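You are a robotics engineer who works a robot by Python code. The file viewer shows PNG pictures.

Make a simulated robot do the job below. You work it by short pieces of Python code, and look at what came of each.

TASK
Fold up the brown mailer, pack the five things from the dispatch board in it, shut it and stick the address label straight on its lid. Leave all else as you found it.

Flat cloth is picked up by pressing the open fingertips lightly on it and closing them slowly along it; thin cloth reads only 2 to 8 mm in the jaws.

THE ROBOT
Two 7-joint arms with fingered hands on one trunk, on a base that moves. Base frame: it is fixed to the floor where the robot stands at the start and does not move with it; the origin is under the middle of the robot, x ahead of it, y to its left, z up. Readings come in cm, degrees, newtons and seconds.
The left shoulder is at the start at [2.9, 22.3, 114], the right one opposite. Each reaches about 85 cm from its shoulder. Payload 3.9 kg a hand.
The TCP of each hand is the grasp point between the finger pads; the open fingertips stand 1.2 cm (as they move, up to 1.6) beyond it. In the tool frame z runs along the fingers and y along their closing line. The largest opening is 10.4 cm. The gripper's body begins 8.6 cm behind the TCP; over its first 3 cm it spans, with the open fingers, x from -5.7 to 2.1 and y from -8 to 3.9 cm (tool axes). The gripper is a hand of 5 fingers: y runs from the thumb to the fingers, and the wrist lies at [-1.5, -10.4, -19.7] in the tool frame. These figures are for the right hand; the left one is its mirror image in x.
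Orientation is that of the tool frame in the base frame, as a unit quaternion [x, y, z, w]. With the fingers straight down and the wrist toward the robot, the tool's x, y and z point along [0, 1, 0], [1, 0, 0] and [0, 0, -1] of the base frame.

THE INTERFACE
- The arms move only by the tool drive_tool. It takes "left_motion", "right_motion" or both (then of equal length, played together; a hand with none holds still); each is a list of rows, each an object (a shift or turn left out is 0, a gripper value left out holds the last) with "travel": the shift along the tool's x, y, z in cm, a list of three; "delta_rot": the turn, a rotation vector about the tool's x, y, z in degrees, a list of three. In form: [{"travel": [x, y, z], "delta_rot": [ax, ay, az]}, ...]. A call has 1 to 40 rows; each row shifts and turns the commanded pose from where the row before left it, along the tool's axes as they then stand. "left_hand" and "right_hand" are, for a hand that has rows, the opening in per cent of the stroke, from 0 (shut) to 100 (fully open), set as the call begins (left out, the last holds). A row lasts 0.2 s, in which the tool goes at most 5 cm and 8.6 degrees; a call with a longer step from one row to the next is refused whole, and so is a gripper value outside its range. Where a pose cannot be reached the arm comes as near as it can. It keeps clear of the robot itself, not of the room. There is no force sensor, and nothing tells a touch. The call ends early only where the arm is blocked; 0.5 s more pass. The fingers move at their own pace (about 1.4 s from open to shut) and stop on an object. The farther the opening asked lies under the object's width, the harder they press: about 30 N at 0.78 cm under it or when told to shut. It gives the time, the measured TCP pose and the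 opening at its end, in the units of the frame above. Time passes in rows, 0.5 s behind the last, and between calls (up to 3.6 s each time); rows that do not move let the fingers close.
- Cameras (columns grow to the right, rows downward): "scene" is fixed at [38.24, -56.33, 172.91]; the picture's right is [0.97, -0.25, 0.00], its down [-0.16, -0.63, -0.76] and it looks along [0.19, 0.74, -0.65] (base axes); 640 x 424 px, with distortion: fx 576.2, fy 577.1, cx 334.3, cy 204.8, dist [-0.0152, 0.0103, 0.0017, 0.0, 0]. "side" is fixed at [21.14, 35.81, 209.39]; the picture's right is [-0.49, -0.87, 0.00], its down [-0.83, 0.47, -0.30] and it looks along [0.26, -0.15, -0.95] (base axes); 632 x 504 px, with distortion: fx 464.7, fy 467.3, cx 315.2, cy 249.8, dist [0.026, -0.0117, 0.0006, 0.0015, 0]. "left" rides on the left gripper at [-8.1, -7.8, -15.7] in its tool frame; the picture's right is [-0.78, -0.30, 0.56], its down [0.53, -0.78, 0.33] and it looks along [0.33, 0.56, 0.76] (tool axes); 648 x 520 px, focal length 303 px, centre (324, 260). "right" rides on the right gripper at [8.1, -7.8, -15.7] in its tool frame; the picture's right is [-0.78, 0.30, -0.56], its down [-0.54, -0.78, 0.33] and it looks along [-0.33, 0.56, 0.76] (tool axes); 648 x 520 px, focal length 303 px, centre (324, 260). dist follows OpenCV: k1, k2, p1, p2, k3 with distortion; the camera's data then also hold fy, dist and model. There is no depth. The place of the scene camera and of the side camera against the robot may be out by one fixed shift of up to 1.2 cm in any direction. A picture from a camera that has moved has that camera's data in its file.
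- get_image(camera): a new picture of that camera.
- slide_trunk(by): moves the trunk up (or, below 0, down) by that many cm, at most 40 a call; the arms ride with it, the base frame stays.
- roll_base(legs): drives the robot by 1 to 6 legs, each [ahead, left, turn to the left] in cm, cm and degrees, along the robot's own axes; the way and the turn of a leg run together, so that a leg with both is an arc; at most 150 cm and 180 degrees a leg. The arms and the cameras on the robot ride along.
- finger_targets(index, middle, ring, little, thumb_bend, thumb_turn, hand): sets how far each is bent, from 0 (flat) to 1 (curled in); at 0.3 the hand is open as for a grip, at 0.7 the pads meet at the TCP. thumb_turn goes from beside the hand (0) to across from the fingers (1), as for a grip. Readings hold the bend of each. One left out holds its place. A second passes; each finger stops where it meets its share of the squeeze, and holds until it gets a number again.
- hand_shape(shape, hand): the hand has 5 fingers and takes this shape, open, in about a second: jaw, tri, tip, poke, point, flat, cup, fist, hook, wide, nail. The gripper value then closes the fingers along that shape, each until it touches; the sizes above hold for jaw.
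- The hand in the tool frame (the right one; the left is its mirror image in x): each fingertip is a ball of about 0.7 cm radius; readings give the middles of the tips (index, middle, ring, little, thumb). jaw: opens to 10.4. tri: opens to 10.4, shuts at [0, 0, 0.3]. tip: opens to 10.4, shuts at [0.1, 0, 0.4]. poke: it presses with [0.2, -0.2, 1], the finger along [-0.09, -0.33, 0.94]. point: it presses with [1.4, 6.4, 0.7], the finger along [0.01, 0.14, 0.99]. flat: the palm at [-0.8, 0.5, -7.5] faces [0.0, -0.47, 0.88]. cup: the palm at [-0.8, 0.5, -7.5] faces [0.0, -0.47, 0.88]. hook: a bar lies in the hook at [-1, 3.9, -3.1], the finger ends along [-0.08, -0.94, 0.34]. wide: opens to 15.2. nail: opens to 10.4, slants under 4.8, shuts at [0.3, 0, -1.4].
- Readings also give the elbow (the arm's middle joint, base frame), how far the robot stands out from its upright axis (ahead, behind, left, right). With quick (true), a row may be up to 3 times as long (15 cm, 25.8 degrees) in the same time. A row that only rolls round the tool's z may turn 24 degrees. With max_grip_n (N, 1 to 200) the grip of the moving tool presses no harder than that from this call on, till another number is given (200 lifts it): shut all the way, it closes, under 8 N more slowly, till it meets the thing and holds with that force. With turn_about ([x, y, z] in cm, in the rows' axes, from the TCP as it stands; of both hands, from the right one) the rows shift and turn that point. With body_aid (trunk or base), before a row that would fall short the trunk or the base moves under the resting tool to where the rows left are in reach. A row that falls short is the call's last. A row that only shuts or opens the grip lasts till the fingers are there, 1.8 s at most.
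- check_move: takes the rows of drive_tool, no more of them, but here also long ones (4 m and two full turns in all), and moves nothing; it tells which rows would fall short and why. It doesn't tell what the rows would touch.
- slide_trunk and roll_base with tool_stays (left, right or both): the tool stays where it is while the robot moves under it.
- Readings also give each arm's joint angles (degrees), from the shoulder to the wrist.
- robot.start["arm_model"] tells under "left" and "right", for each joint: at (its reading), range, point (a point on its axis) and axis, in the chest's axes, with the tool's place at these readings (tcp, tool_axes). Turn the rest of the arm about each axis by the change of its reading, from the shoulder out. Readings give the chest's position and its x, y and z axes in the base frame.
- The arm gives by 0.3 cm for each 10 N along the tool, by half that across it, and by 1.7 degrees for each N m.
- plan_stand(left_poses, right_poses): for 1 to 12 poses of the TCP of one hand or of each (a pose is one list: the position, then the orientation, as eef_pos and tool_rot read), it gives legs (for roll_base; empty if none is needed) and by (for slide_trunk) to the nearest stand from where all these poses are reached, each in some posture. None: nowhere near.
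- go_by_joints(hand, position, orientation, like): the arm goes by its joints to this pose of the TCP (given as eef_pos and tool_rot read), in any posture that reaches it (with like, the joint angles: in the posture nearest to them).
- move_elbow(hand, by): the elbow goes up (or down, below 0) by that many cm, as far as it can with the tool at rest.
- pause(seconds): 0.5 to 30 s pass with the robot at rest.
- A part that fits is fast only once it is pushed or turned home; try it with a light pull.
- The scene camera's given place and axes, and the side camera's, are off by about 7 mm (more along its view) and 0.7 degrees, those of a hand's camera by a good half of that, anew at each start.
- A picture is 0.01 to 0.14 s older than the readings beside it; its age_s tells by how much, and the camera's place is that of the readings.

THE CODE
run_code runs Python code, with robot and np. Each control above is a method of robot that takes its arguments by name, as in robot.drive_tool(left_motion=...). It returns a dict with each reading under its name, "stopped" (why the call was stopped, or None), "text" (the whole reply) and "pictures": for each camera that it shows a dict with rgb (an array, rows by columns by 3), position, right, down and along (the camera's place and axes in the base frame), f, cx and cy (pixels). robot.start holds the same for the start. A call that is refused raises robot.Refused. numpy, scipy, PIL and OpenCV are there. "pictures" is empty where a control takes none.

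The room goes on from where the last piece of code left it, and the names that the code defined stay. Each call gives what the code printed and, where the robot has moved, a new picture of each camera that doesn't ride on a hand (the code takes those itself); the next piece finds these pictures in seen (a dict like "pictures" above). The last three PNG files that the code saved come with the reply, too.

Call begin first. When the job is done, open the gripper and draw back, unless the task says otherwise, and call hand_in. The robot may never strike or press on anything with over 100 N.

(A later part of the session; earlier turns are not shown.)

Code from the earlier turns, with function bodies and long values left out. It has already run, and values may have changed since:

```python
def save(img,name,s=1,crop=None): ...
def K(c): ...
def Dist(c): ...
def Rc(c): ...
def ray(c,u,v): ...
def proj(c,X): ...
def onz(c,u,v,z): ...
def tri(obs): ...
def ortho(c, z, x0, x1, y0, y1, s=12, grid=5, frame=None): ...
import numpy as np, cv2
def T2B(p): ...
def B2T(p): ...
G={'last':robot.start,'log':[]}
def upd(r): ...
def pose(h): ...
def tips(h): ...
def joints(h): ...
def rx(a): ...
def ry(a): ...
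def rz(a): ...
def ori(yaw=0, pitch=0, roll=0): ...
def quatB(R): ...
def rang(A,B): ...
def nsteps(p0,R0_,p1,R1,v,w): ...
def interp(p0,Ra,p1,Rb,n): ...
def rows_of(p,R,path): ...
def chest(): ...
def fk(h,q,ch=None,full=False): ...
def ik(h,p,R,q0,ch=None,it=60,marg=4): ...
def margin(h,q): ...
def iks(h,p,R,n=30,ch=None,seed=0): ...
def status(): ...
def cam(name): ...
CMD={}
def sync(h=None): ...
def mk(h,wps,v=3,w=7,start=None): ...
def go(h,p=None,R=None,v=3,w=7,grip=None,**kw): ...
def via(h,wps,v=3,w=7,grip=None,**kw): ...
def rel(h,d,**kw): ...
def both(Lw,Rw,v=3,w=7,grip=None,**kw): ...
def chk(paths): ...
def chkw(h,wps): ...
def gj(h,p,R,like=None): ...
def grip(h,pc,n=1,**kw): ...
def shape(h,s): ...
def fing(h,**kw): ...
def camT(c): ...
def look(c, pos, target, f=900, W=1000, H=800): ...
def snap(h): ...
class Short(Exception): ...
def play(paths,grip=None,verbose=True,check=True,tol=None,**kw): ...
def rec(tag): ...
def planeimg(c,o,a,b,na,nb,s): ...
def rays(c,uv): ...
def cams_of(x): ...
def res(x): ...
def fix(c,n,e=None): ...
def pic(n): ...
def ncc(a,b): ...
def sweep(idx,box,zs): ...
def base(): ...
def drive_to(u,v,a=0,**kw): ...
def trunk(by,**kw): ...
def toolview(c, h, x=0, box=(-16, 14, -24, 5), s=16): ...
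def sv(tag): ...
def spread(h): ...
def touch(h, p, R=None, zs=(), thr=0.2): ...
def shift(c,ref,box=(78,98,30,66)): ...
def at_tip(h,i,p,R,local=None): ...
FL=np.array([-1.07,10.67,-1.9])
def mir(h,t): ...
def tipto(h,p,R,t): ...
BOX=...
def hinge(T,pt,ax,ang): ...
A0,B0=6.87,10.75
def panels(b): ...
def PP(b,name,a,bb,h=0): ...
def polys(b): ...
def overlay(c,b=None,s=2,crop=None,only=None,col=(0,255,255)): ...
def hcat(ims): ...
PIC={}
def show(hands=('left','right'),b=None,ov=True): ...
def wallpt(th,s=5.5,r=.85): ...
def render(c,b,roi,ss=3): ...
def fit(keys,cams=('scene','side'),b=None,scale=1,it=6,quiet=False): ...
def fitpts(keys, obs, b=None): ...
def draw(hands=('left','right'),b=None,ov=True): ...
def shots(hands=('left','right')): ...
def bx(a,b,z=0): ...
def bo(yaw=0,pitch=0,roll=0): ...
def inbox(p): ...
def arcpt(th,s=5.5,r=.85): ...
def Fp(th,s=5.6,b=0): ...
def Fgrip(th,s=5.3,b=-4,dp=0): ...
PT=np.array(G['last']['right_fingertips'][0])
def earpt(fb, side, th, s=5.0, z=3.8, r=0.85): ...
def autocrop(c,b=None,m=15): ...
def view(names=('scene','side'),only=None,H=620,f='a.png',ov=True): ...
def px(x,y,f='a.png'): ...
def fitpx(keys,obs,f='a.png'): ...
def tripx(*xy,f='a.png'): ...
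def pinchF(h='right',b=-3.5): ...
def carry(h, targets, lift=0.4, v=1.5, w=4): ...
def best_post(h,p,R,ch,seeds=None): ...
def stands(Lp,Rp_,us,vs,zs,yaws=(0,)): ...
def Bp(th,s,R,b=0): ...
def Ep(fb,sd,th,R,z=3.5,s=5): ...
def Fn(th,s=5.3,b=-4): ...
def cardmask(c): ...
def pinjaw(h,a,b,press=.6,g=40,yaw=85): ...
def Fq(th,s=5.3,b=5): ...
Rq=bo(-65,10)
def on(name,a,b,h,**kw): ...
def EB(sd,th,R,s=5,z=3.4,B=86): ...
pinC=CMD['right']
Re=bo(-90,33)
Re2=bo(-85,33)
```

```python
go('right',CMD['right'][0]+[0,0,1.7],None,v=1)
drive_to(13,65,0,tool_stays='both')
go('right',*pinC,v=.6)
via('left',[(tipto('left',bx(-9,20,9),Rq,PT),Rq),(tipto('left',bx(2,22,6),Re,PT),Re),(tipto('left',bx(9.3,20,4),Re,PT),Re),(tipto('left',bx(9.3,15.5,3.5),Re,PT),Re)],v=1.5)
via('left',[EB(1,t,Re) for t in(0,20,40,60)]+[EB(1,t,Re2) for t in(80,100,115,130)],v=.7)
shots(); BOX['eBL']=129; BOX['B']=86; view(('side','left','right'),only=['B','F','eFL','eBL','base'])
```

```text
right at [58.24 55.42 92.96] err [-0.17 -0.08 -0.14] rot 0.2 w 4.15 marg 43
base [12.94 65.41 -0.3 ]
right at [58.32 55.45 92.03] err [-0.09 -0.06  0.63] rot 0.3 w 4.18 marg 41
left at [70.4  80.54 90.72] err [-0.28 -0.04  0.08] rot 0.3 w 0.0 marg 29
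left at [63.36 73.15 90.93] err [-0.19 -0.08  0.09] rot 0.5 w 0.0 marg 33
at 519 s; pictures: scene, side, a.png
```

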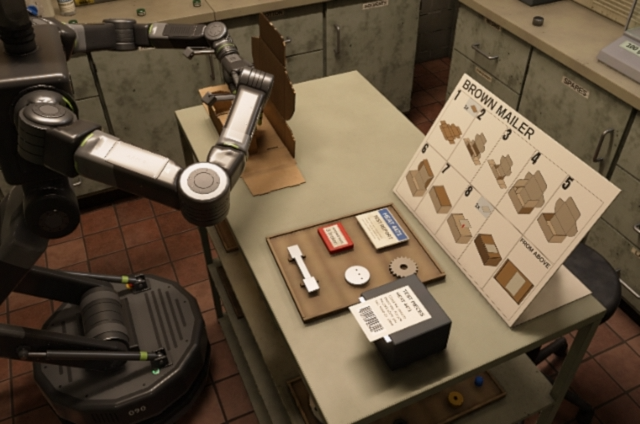

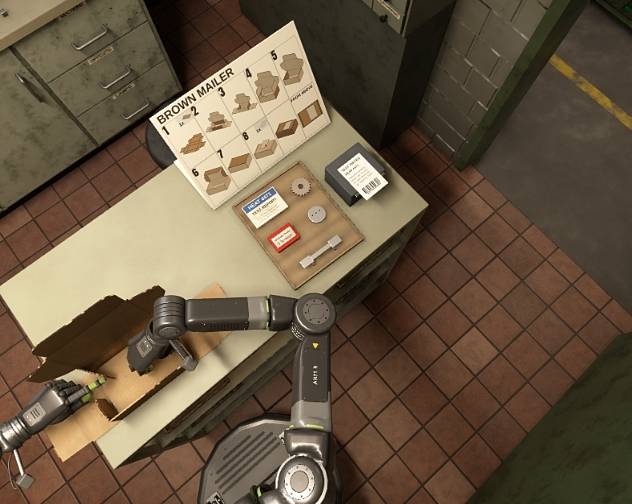

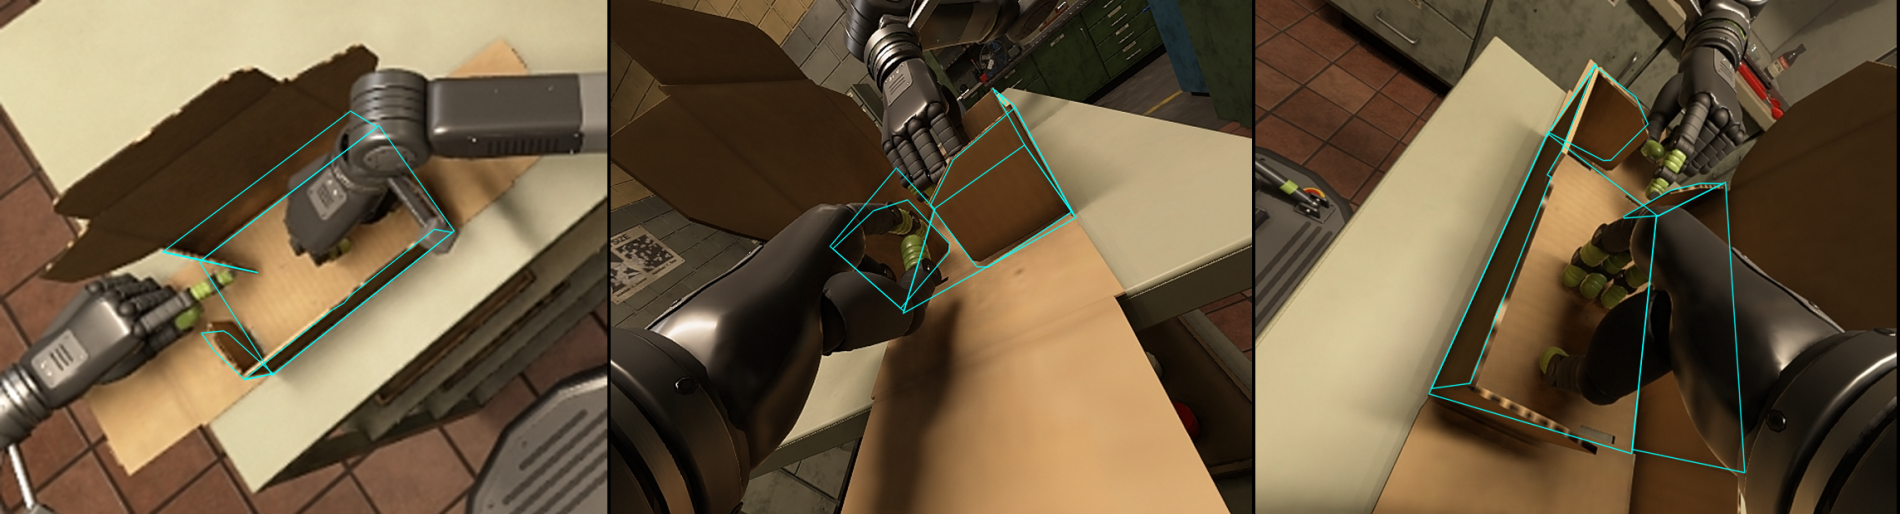

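```python
via('left',[EB(1,t,Re2) for t in(110,90)]+[(tipto('left',bx(2,15,3.5),Re2,PT),Re2),(tipto('left',bx(-2,15,3.5),Re2,PT),Re2)],v=.9)
via('left',[(tipto('left',earpt(-1,1,t),Re2,PT),Re2) for t in(75,100)],v=.5)
upd(robot.pause(seconds=1))
via('left',[(tipto('left',bx(-2,16,3.8),Re2,PT),Re2),(tipto('left',bx(-2,26,12),bo(-80,15),PT),bo(-80,15))],v=1.5)
shape('left','flat')
shots(); BOX.update(eBL=88,eFL=88,B=87); view(('side','left','right'),only=['B','F','eFL','eBL','base','sL','iL'])
```

```text
left at [58.73 80.37 90.74] err [-0.19  0.    0.1 ] rot 0.3 w 9.59 marg 27
left at [58.9  75.83 91.14] err [-0.14 -0.    0.2 ] rot 0.4 w 0.0 marg 32
left at [ 58.38  92.28 101.04] err [-0.1   0.06  0.1 ] rot 0.1 w 0.0 marg 37
at 531 s; pictures: scene, side, a.png
```

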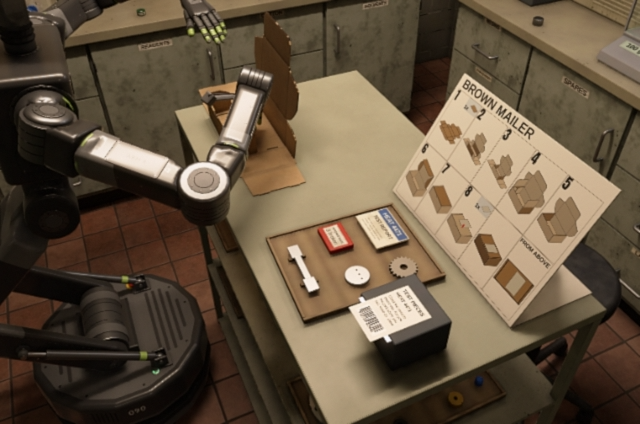

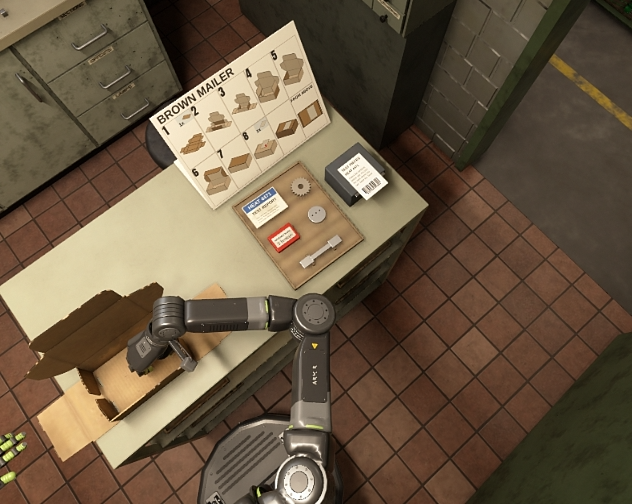

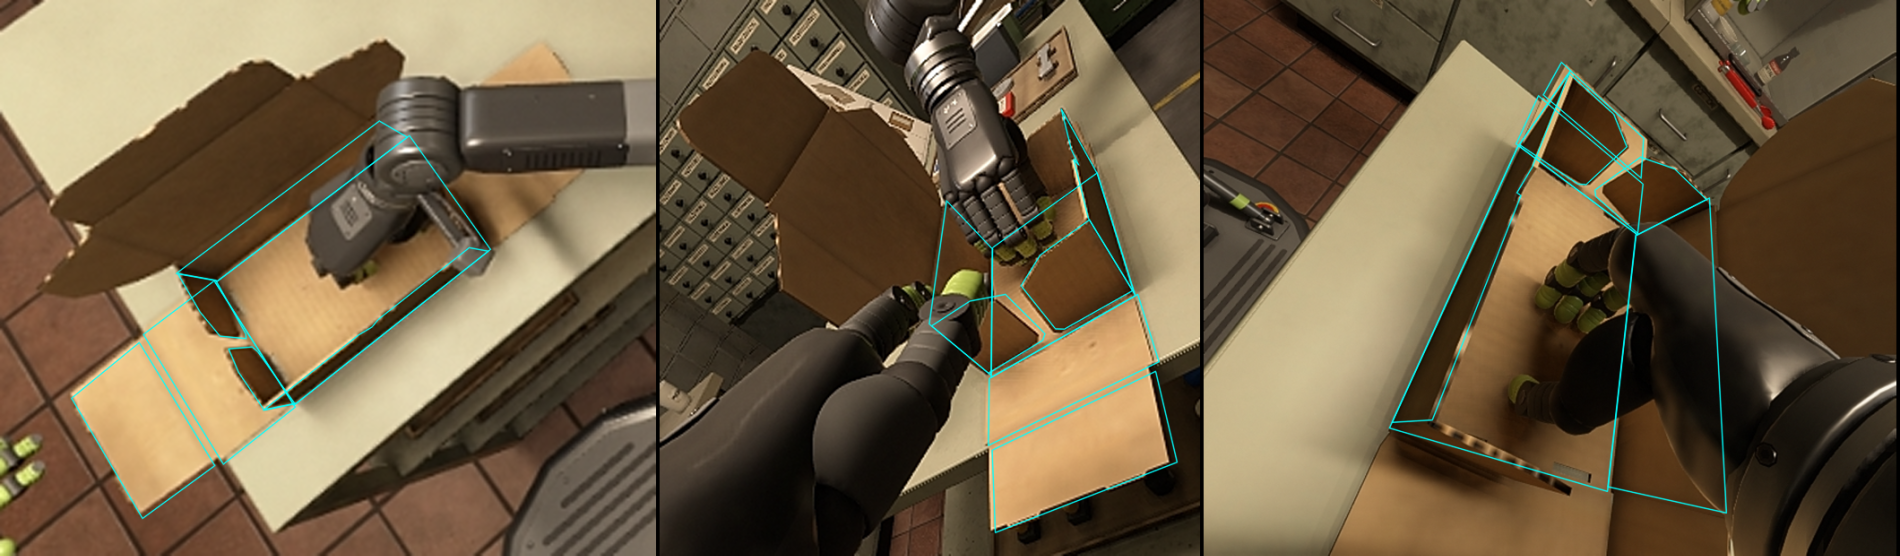

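```python
BOX.update(eBL=82,B=85)
def Sp(sd,th,s,R,a=-.5):
    o,z=arcpt(th,s); return (tipto('left' if sd>0 else 'right',bx(a,sd*(B0+o),z),R,FL),R)
Rs=bo(-84,18)
via('left',[(tipto('left',bx(-.5,30,6),Rs,FL),Rs),(tipto('left',bx(-.5,30,-3.5),Rs,FL),Rs),(tipto('left',bx(-.5,21,-3.5),Rs,FL),Rs)],v=2)
via('left',[Sp(1,t,s,Rs) for t,s in[(0,10.2),(15,10),(30,8.5),(42,6.5),(55,5.8),(70,5.8),(82,5.8),(91,5.8)]],v=.8)
print(inbox(tips('left')))
shots(); BOX.update(sL=88,eBL=88); view(('scene','side','left','right'),only=['B','F','base','sL','iL'])
```

```text
left at [57.38 90.59 81.95] err [-0.19  0.17  0.  ] rot 0.1 w 9.6 marg 34
left at [57.14 80.92 91.28] err [-0.29  0.    0.02] rot 0.1 w 9.6 marg 40
[[-3.16 12.44  6.03]
 [-0.78 11.59  5.95]
 [ 1.34 12.66  5.99]
 [ 3.19 15.51  6.25]
 [-6.38 16.54  6.97]]
at 540 s; pictures: scene, side, a.png
```

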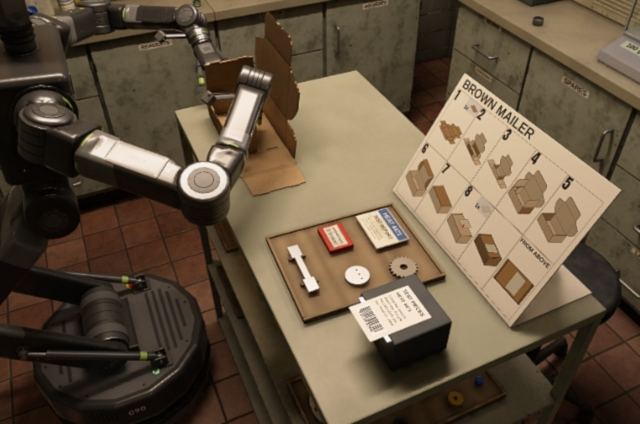

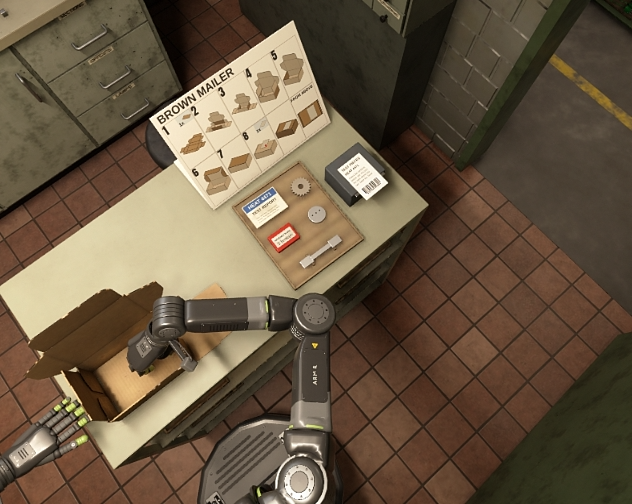

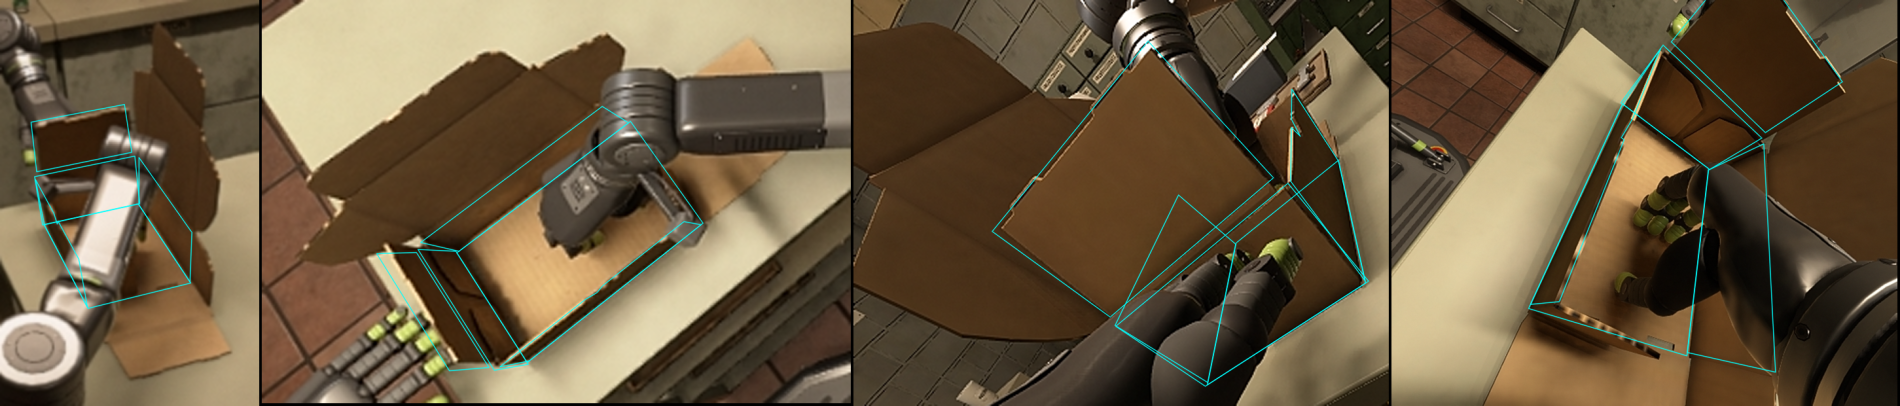

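```python
via('left',[Sp(1,t,5.8,Rs) for t in(75,60,45)]+[(tipto('left',bx(-.5,26,5),Rs,FL),Rs),(tipto('left',bx(-.5,30,12),Rs,FL),Rs)],v=1.2)
shape('left','jaw')
def jawpose(sd,wz,p,g,a=-1.6):
    # fingertip centre at (inward w, height z), pitch p, half gap g
    R=bo(-sd*90,p); f=bx(a,sd*(B0-wz[0]),wz[1]); return (f-R@np.array([0,g,.4]),R)
def hingeH(ph): t=np.radians(ph/2); return np.array([.65*np.sin(t),7.45+.65*np.cos(t)])
def ftip(ph,s=4.2,r=.85): t=np.radians(ph); return hingeH(ph)+s*np.array([np.sin(t),np.cos(t)])+r*np.array([-np.cos(t),np.sin(t)])
def pct(g): return float(np.clip((2*g-1.55)/10.4*100,0,100))
shots(); BOX['sL']=55; view(('side','right'),only=['B','F','base','sL','iL'],f='b.png',H=400)
g=3.5
go('left',*jawpose(1,(-13,9),55,g),grip=pct(g),max_grip_n=15,v=2)
def side_pt(th,s=12.3): o,z=arcpt(th,s); return (-o,z)
via('left',[jawpose(1,side_pt(t),58,g) for t in(48,60,75,90)],v=.8)
via('left',[jawpose(1,ftip(ph),p,g) for ph,p in[(15,62),(30,62),(45,58),(60,52),(75,45),(90,39)]],v=.6)
print(inbox(tips('left')))
shots(); BOX.update(sL=90,pL=45,iL=45); view(('scene','side','left','right'),only=['B','F','base','sL','iL','pL'])
```

```text
left at [57.59 99.36 97.47] err [-0.12 -0.06  0.02] rot 0.1 w 9.6 marg 29
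left at [58.33 86.11 97.02] err [-0.15  0.02  0.11] rot 0.3 w 5.45 marg 6
left at [ 58.21  73.66 100.17] err [-0.07 -0.15  0.08] rot 0.4 w 5.45 marg 24
left at [58.13 69.05 97.55] err [-0.08 -0.02  0.13] rot 0.1 w 5.51 marg 41
[[-2.21  6.19  8.81]
 [-0.44  6.06  9.02]
 [ 1.14  6.4   9.22]
 [ 2.58  6.96 10.37]
 [-1.68 11.65  4.53]]
at 556 s; pictures: scene, side, b.png, a.png
```

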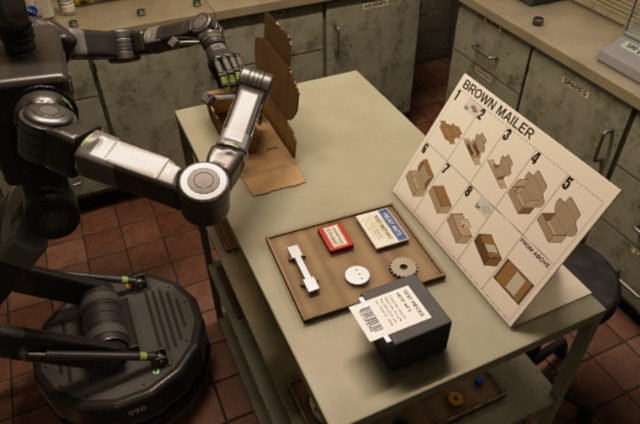

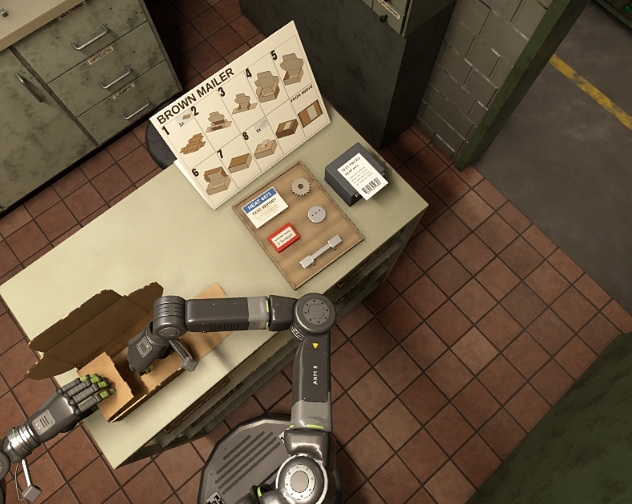

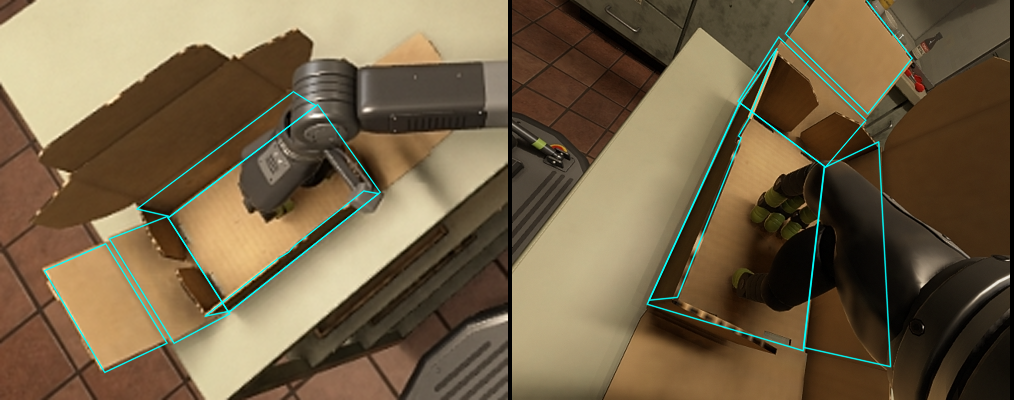

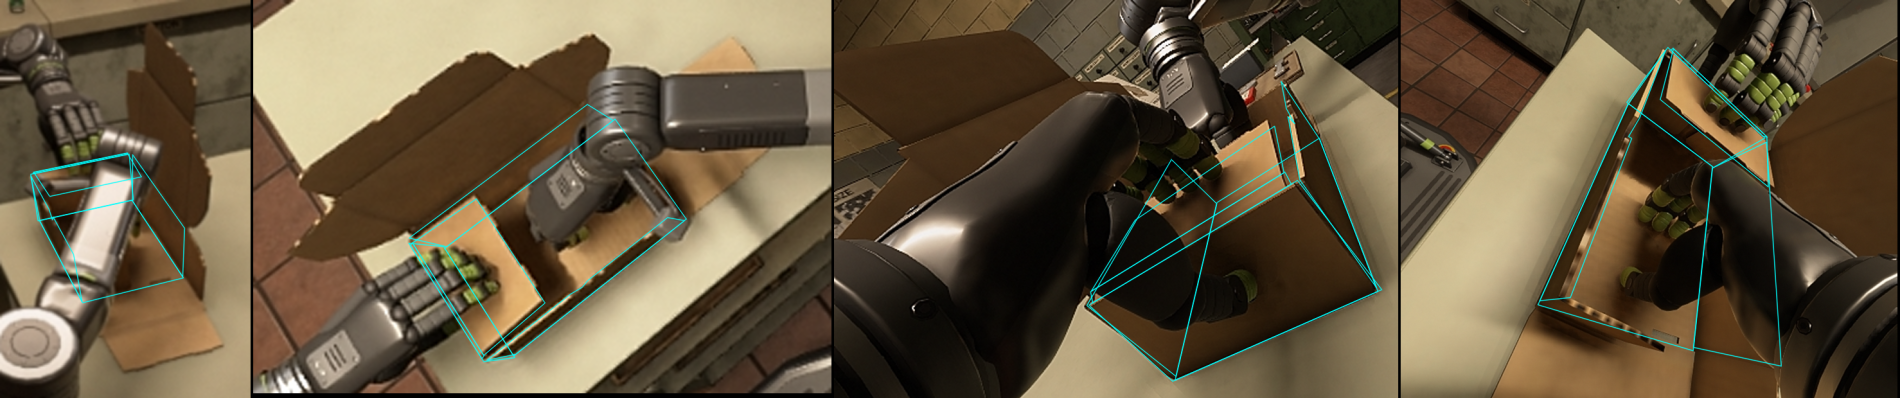

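```python
def rollstep(sd,ph,s=4.2,zt=4.4,wt=-.88):
    f=ftip(ph,s); t=np.array([wt,zt]); d=f-t; g=np.linalg.norm(d)/2; p=np.degrees(np.arctan2(d[1],d[0]))
    return jawpose(sd,f,p,g),g,p
for ph,s,zt in[(100,4.2,4.5),(110,4.2,4.5),(120,4.2,4.5),(130,4.1,4.4),(140,4.1,4.3),(150,4.0,4.1)]:
    ps,g,p=rollstep(1,ph,s,zt); go('left',*ps,v=.5,w=4,grip=pct(g),verbose=False); print(ph,round(g,2),round(p),inbox(tips('left'))[[1,4]].ravel(),G['last']['left_width'])
shots(); BOX.update(pL=75,iL=75); view(('side','left','right'),only=['B','F','base','sL','iL','pL'])
```

```text
100 3.32 32 [-0.71  5.93  8.18 -1.87 11.41  4.92] 4.73
110 3.13 25 [-0.62  5.69  7.62 -1.79 11.47  4.92] 4.68
120 2.91 19 [-0.61  5.94  6.69 -1.77 11.38  5.04] 4.27
130 2.66 15 [-0.63  6.27  6.1  -1.81 11.37  4.86] 3.77
140 2.42 9 [-0.53  6.6   5.58 -1.6  11.39  4.92] 3.52
150 2.14 6 [-0.55  6.81  4.97 -1.66 11.34  4.61] 3.45
at 562 s; pictures: scene, side, a.png
```

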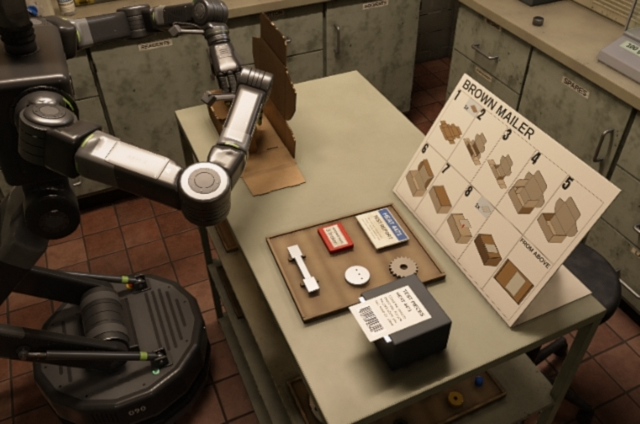

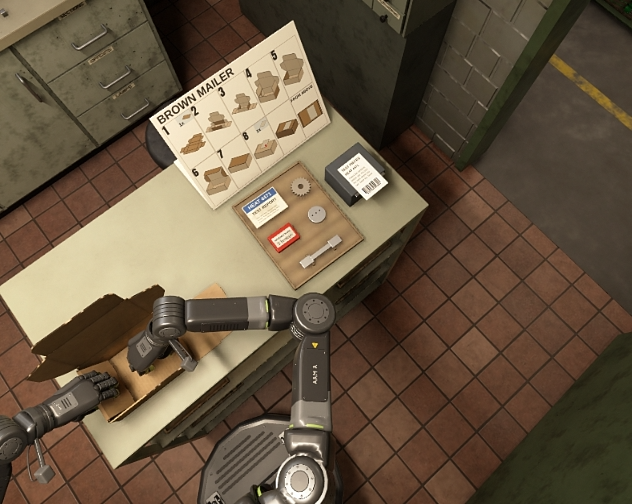

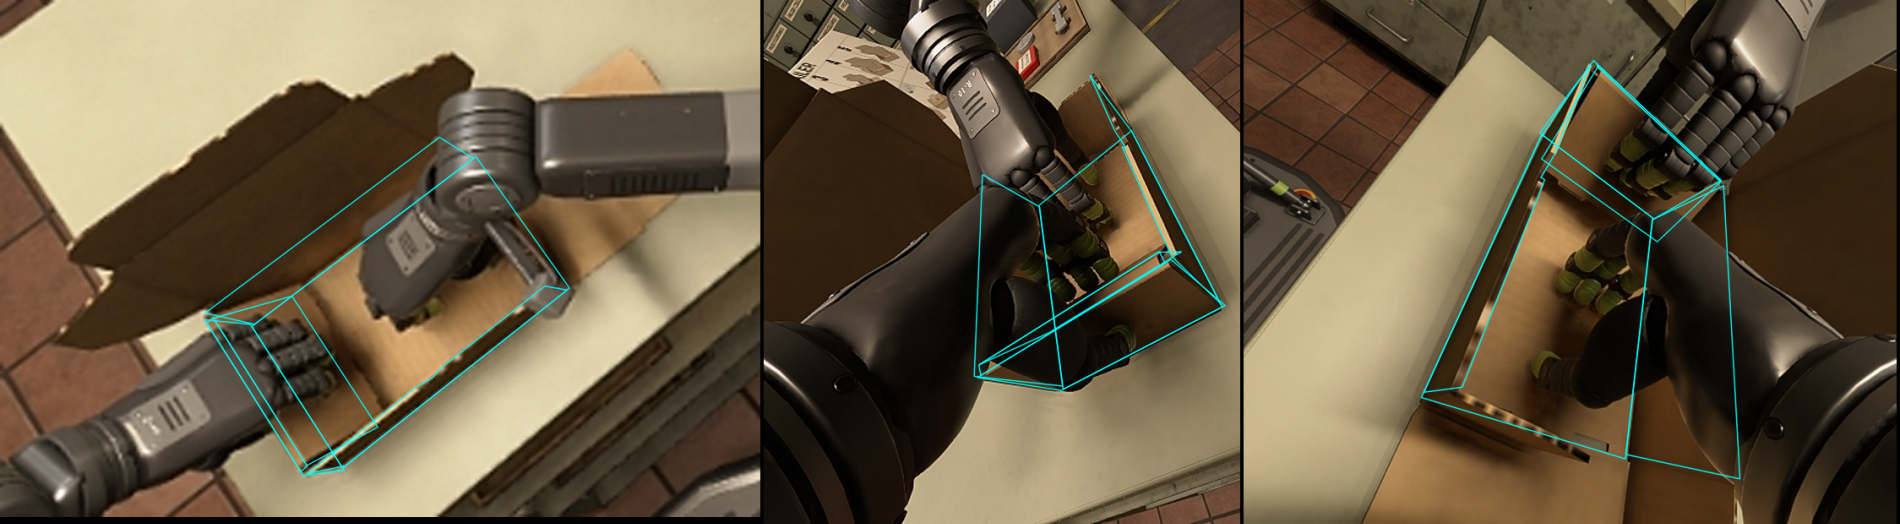

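```python
for ph,s,zt in[(160,4.0,3.9),(170,4.0,3.6),(180,4.0,3.45)]:
    ps,g,p=rollstep(1,ph,s,zt,wt=-.75); go('left',*ps,v=.4,w=3,grip=pct(g),verbose=False); grip('left',pct(g),2,verbose=False); print(ph,round(g,2),round(p),inbox(tips('left'))[[1,4]].ravel(),G['last']['left_width'])
grip('left',0,5); print(inbox(tips('left')))
shots(); BOX.update(pL=90,iL=90); view(('side','left','right'),only=['B','F','base','sL','iL','pL']); save(PIC['right']['rgb'],'b.png',4,(180,20,440,240))
```

```text
160 1.78 3 [-0.54  8.13  4.55 -1.75 11.24  4.37] 2.35
170 1.47 2 [-0.49  8.09  4.42 -1.71 11.2   4.27] 2.27
180 1.13 0 [-0.58  8.14  4.36 -1.76 11.17  4.38] 2.1
left at [58.07 69.87 95.07] err [-0.16 -0.52  0.67] rot 0.5 w 2.1 marg 41
[[-2.37  8.28  4.22]
 [-0.57  8.14  4.36]
 [ 0.93  8.04  4.63]
 [ 2.43  8.28  5.77]
 [-1.75 11.17  4.38]]
at 568 s; pictures: scene, side, a.png, b.png
```

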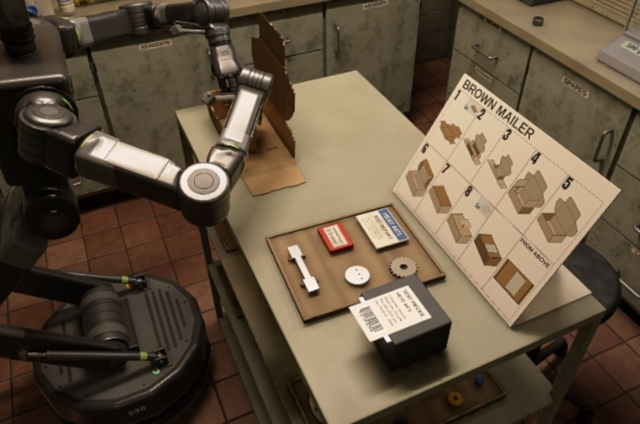

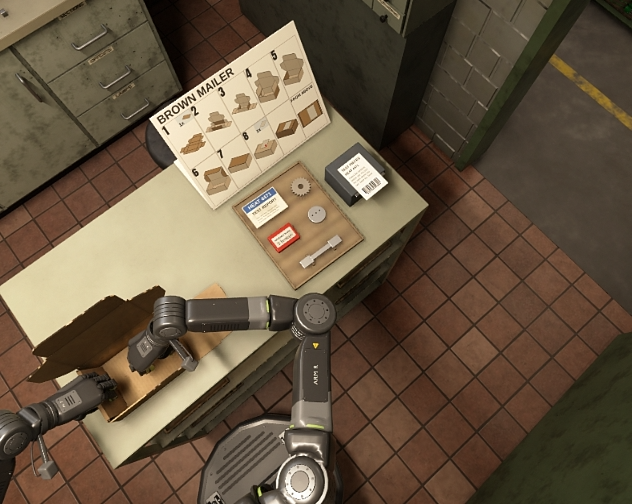

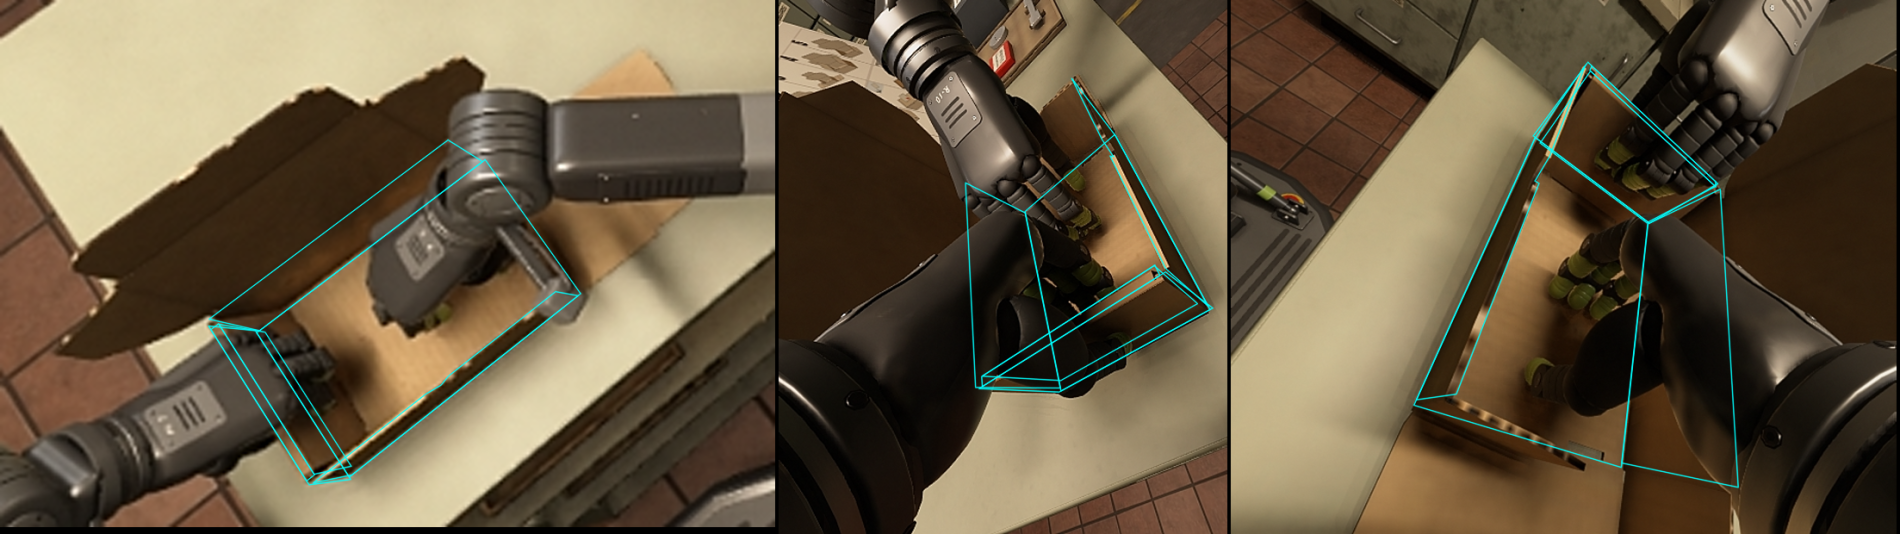

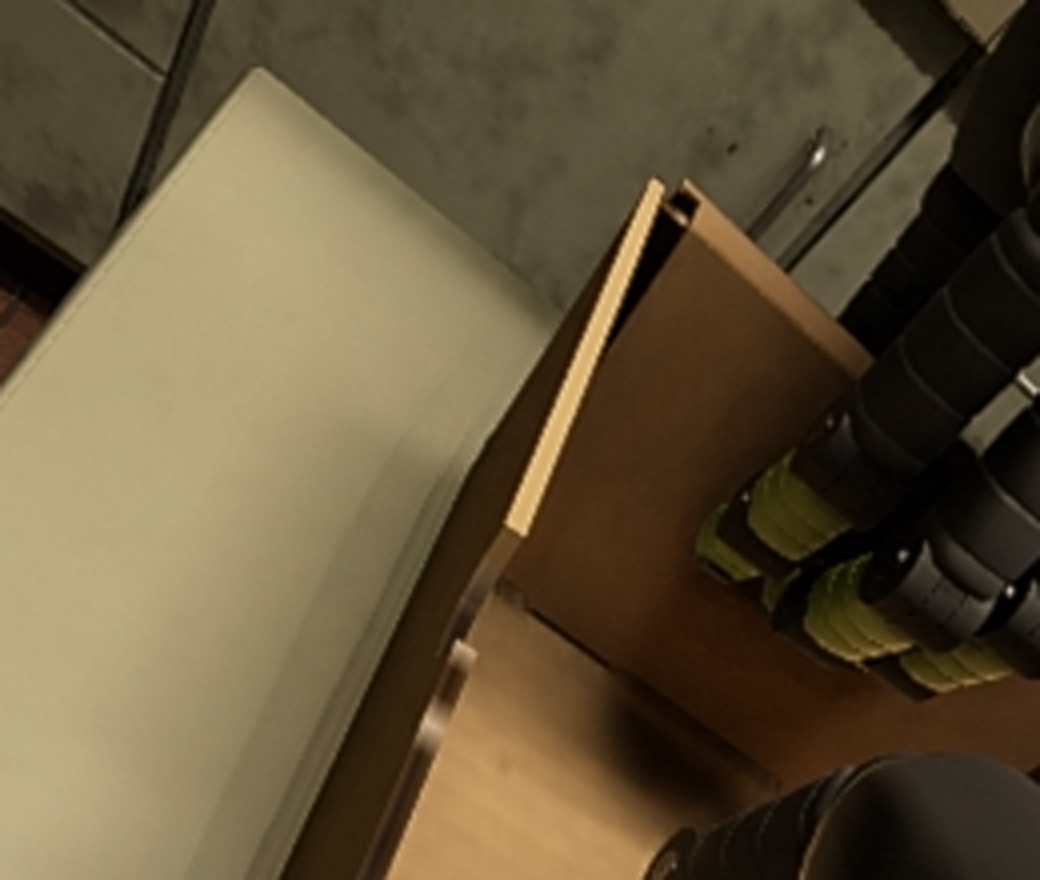

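```python
for dz in(.4,.4,.3):
    rel('left',(0,-.08,dz),v=.2); grip('left',0,3,verbose=False); print(inbox(tips('left'))[[0,1,2,4]].ravel())
shots(); view(('side','left','right'),only=['B','F','base','sL','iL','pL']); save(PIC['right']['rgb'],'b.png',3,(180,20,440,240))
```

```text
left at [58.15 69.95 95.12] err [-0.08 -0.36  0.32] rot 0.4 w 2.11 marg 41
[-2.29  8.36  4.27 -0.7   8.22  4.36  1.01  8.13  4.67 -1.67 11.24  4.43]
left at [58.14 69.98 95.18] err [-0.09 -0.25 -0.02] rot 0.4 w 1.97 marg 40
[-2.3   8.39  4.34 -0.69  8.33  4.41  1.08  8.26  4.64 -1.68 11.28  4.51]
left at [58.05 69.9  95.6 ] err [-0.18 -0.24  0.1 ] rot 0.4 w 1.84 marg 40
[-2.42  8.38  4.75 -0.78  8.28  4.81  0.99  8.21  5.04 -1.77 11.23  4.91]
at 574 s; pictures: scene, side, a.png, b.png
```

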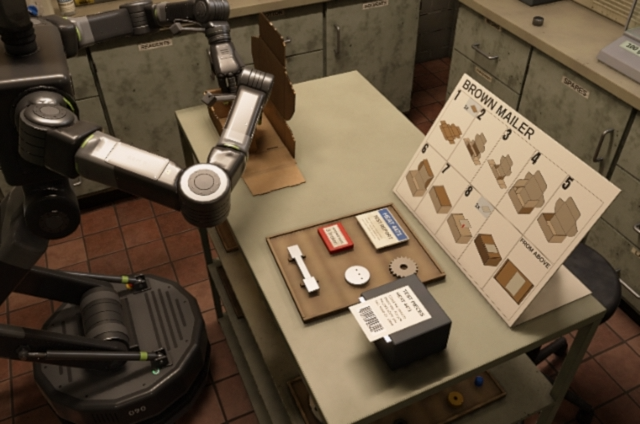

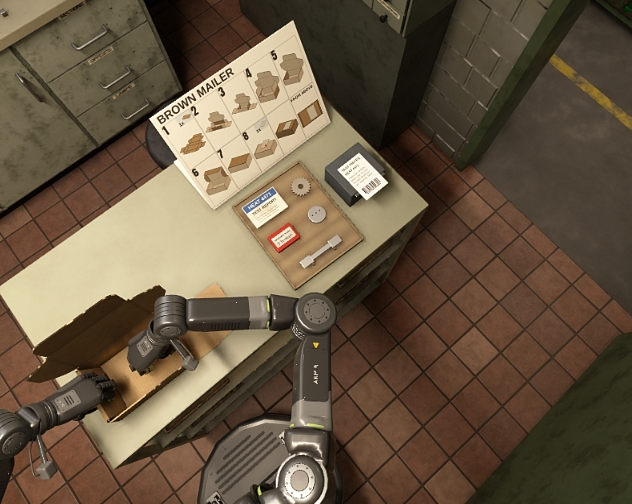

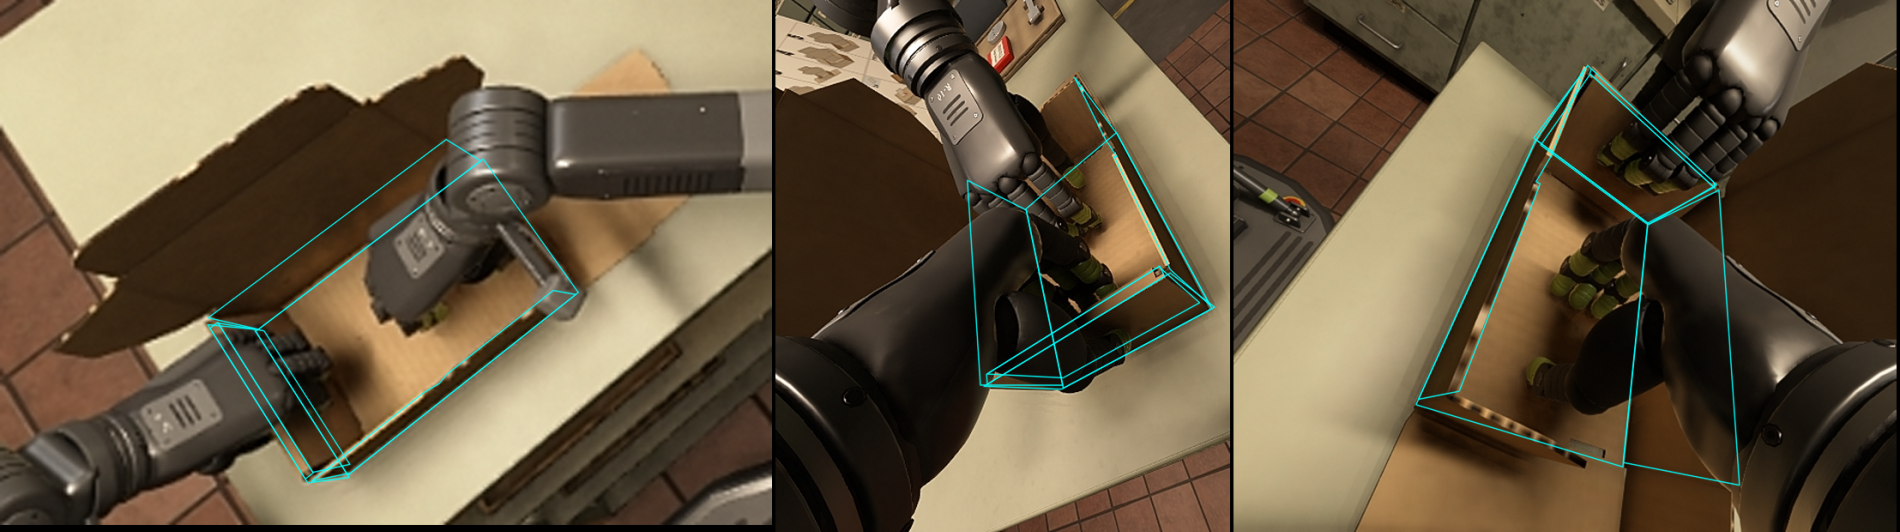

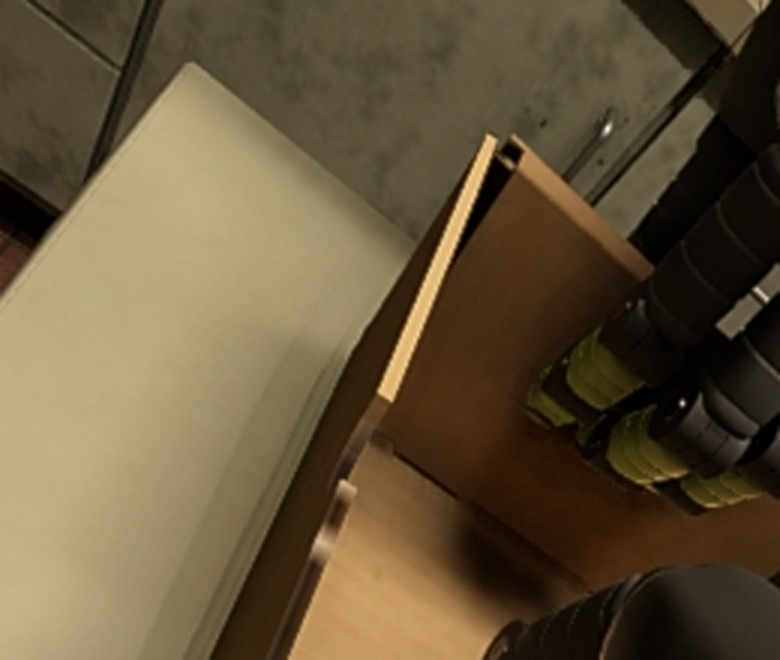

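```python
c=PIC['right']
def zp(x,y,s=3,o=(180,20)): return (x+.5)/s-.5+o[0],(y+.5)/s-.5+o[1]
for nm,xy,z in[('tab0',(392,452),.1),('tab1',(457,498),.1),('corner',(385,432),.4),('spine_out',(513,135),7.55),('spine_in',(523,158),7.5),('Ftop',(490,135),7.3)]:
    print(nm,inbox(onz(c,*zp(*xy),90.55+z)))
def ona(c,u,v,a):
    o,d=ray(c,u,v); o=inbox(o); d=d@rz(BOX['yaw']); return o+d*(a-o[0])/d[0]
for nm,xy in[('spine_out',(513,135)),('spine_in',(523,158))]: print(nm,ona(c,*zp(*xy),-6.75))
save(PIC['left']['rgb'],'a.png',5,(330,180,520,340)); save(PIC['side']['rgb'],'b.png',8,(60,350,160,430))
print(inbox(c['position']),inbox(PIC['left']['position']))
```

```text
tab0 [-4.54  8.15  0.1 ]
tab1 [-2.18  8.16  0.1 ]
corner [-5.02  8.32  0.4 ]
spine_out [-6.75 10.89  7.55]
spine_in [-6.32 10.5   7.5 ]
Ftop [-7.19 10.67  7.3 ]
spine_out [-6.75 10.91  7.54]
spine_in [-6.75  7.88  8.69]
[ -9.96 -11.78  17.62] [-10.19  18.03  21.1 ]
at 574 s; pictures: a.png, b.png
```

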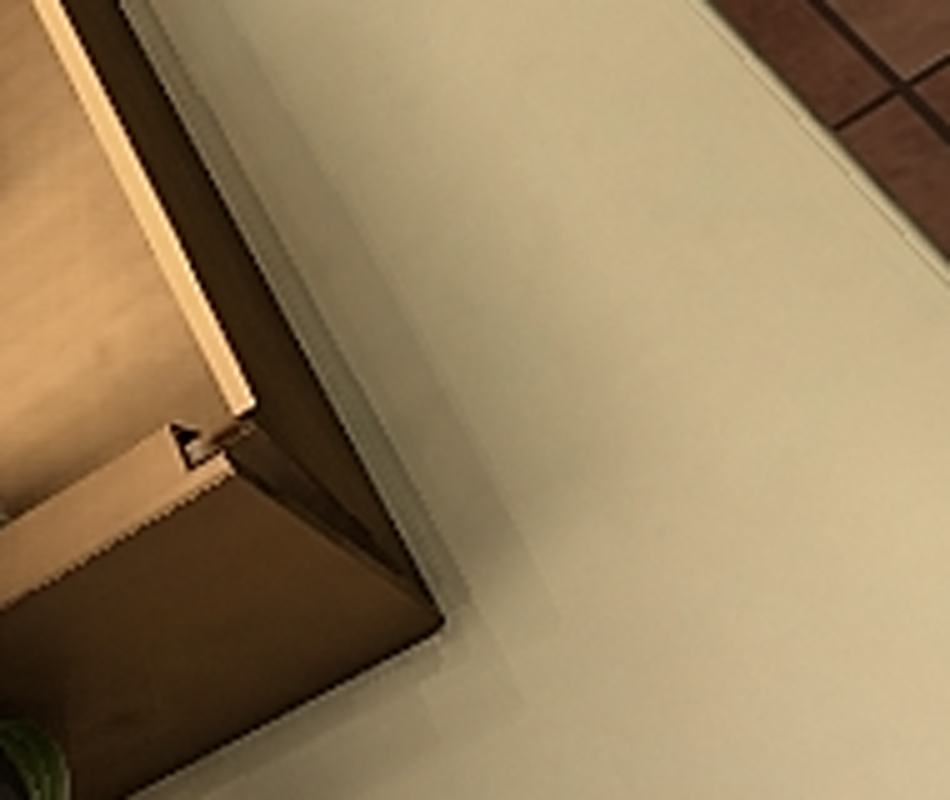

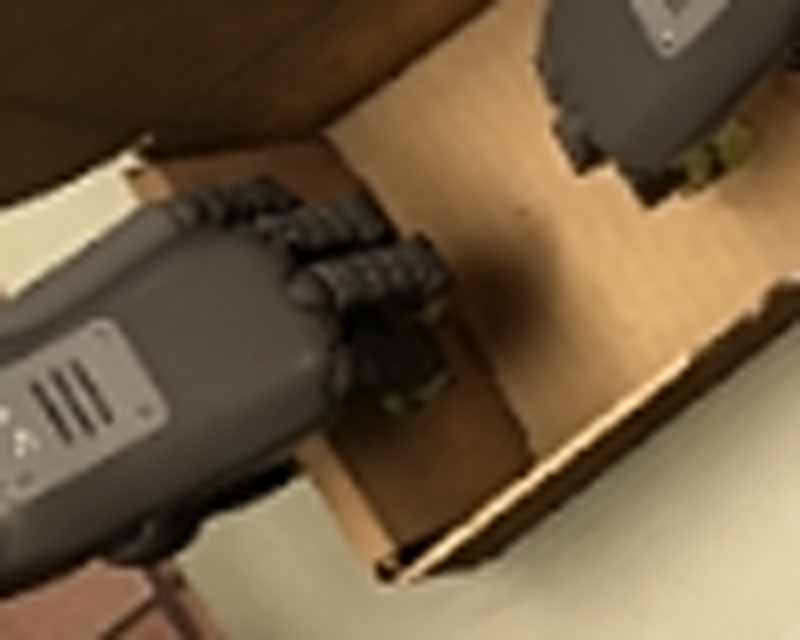

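```python
grip('left',30,3)
go('left',bx(-1.4,9.6,2.3),bo(-90,0),v=.5,grip=34); print(inbox(tips('left'))[[0,1,2,4]].ravel())
for pc,bb in[(26,9.6),(18,9.9),(10,10.15),(0,10.3)]:
    go('left',bx(-1.4,bb,2.3),None,v=.3,grip=pc,max_grip_n=25,verbose=False); grip('left',pc,3); print(inbox(tips('left'))[[0,1,2,4]].ravel())
shots(); view(('side','left','right'),only=['B','F','base','sL','iL','pL']); save(PIC['right']['rgb'],'b.png',3,(180,20,440,240))
```

```text
left at [57.96 70.04 95.63] err [-0.27 -0.1   0.13] rot 0.4 w 3.24 marg 40
left at [58.19 69.58 93.04] err [-0.23 -0.03  0.19] rot 0.4 w 3.62 marg 42
[-2.22  7.03  2.06 -0.56  7.04  2.13  1.23  7.    2.33 -1.67 12.    2.2 ]
left at [58.24 69.52 93.15] err [-0.18 -0.09  0.3 ] rot 0.4 w 2.63 marg 42
[-2.13  7.62  2.34 -0.45  7.6   2.34  1.17  7.81  2.55 -1.68 11.42  2.51]
left at [58.27 69.8  93.06] err [-0.15 -0.11  0.21] rot 0.4 w 2.26 marg 42
[-2.14  8.28  2.14 -0.37  8.09  2.2   1.15  8.18  2.52 -1.57 11.31  2.31]
left at [58.21 70.08 92.96] err [-0.22 -0.08  0.11] rot 0.4 w 1.29 marg 42
[-2.2   8.99  2.1  -0.59  8.84  2.18  1.19  8.86  2.41 -1.63 11.07  2.22]
left at [58.28 70.19 92.96] err [-0.16 -0.12  0.11] rot 0.3 w 1.01 marg 42
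[-2.17  9.19  2.11 -0.45  9.12  2.18  1.12  9.16  2.34 -1.65 11.01  2.27]
at 586 s; pictures: scene, side, a.png, b.png
```

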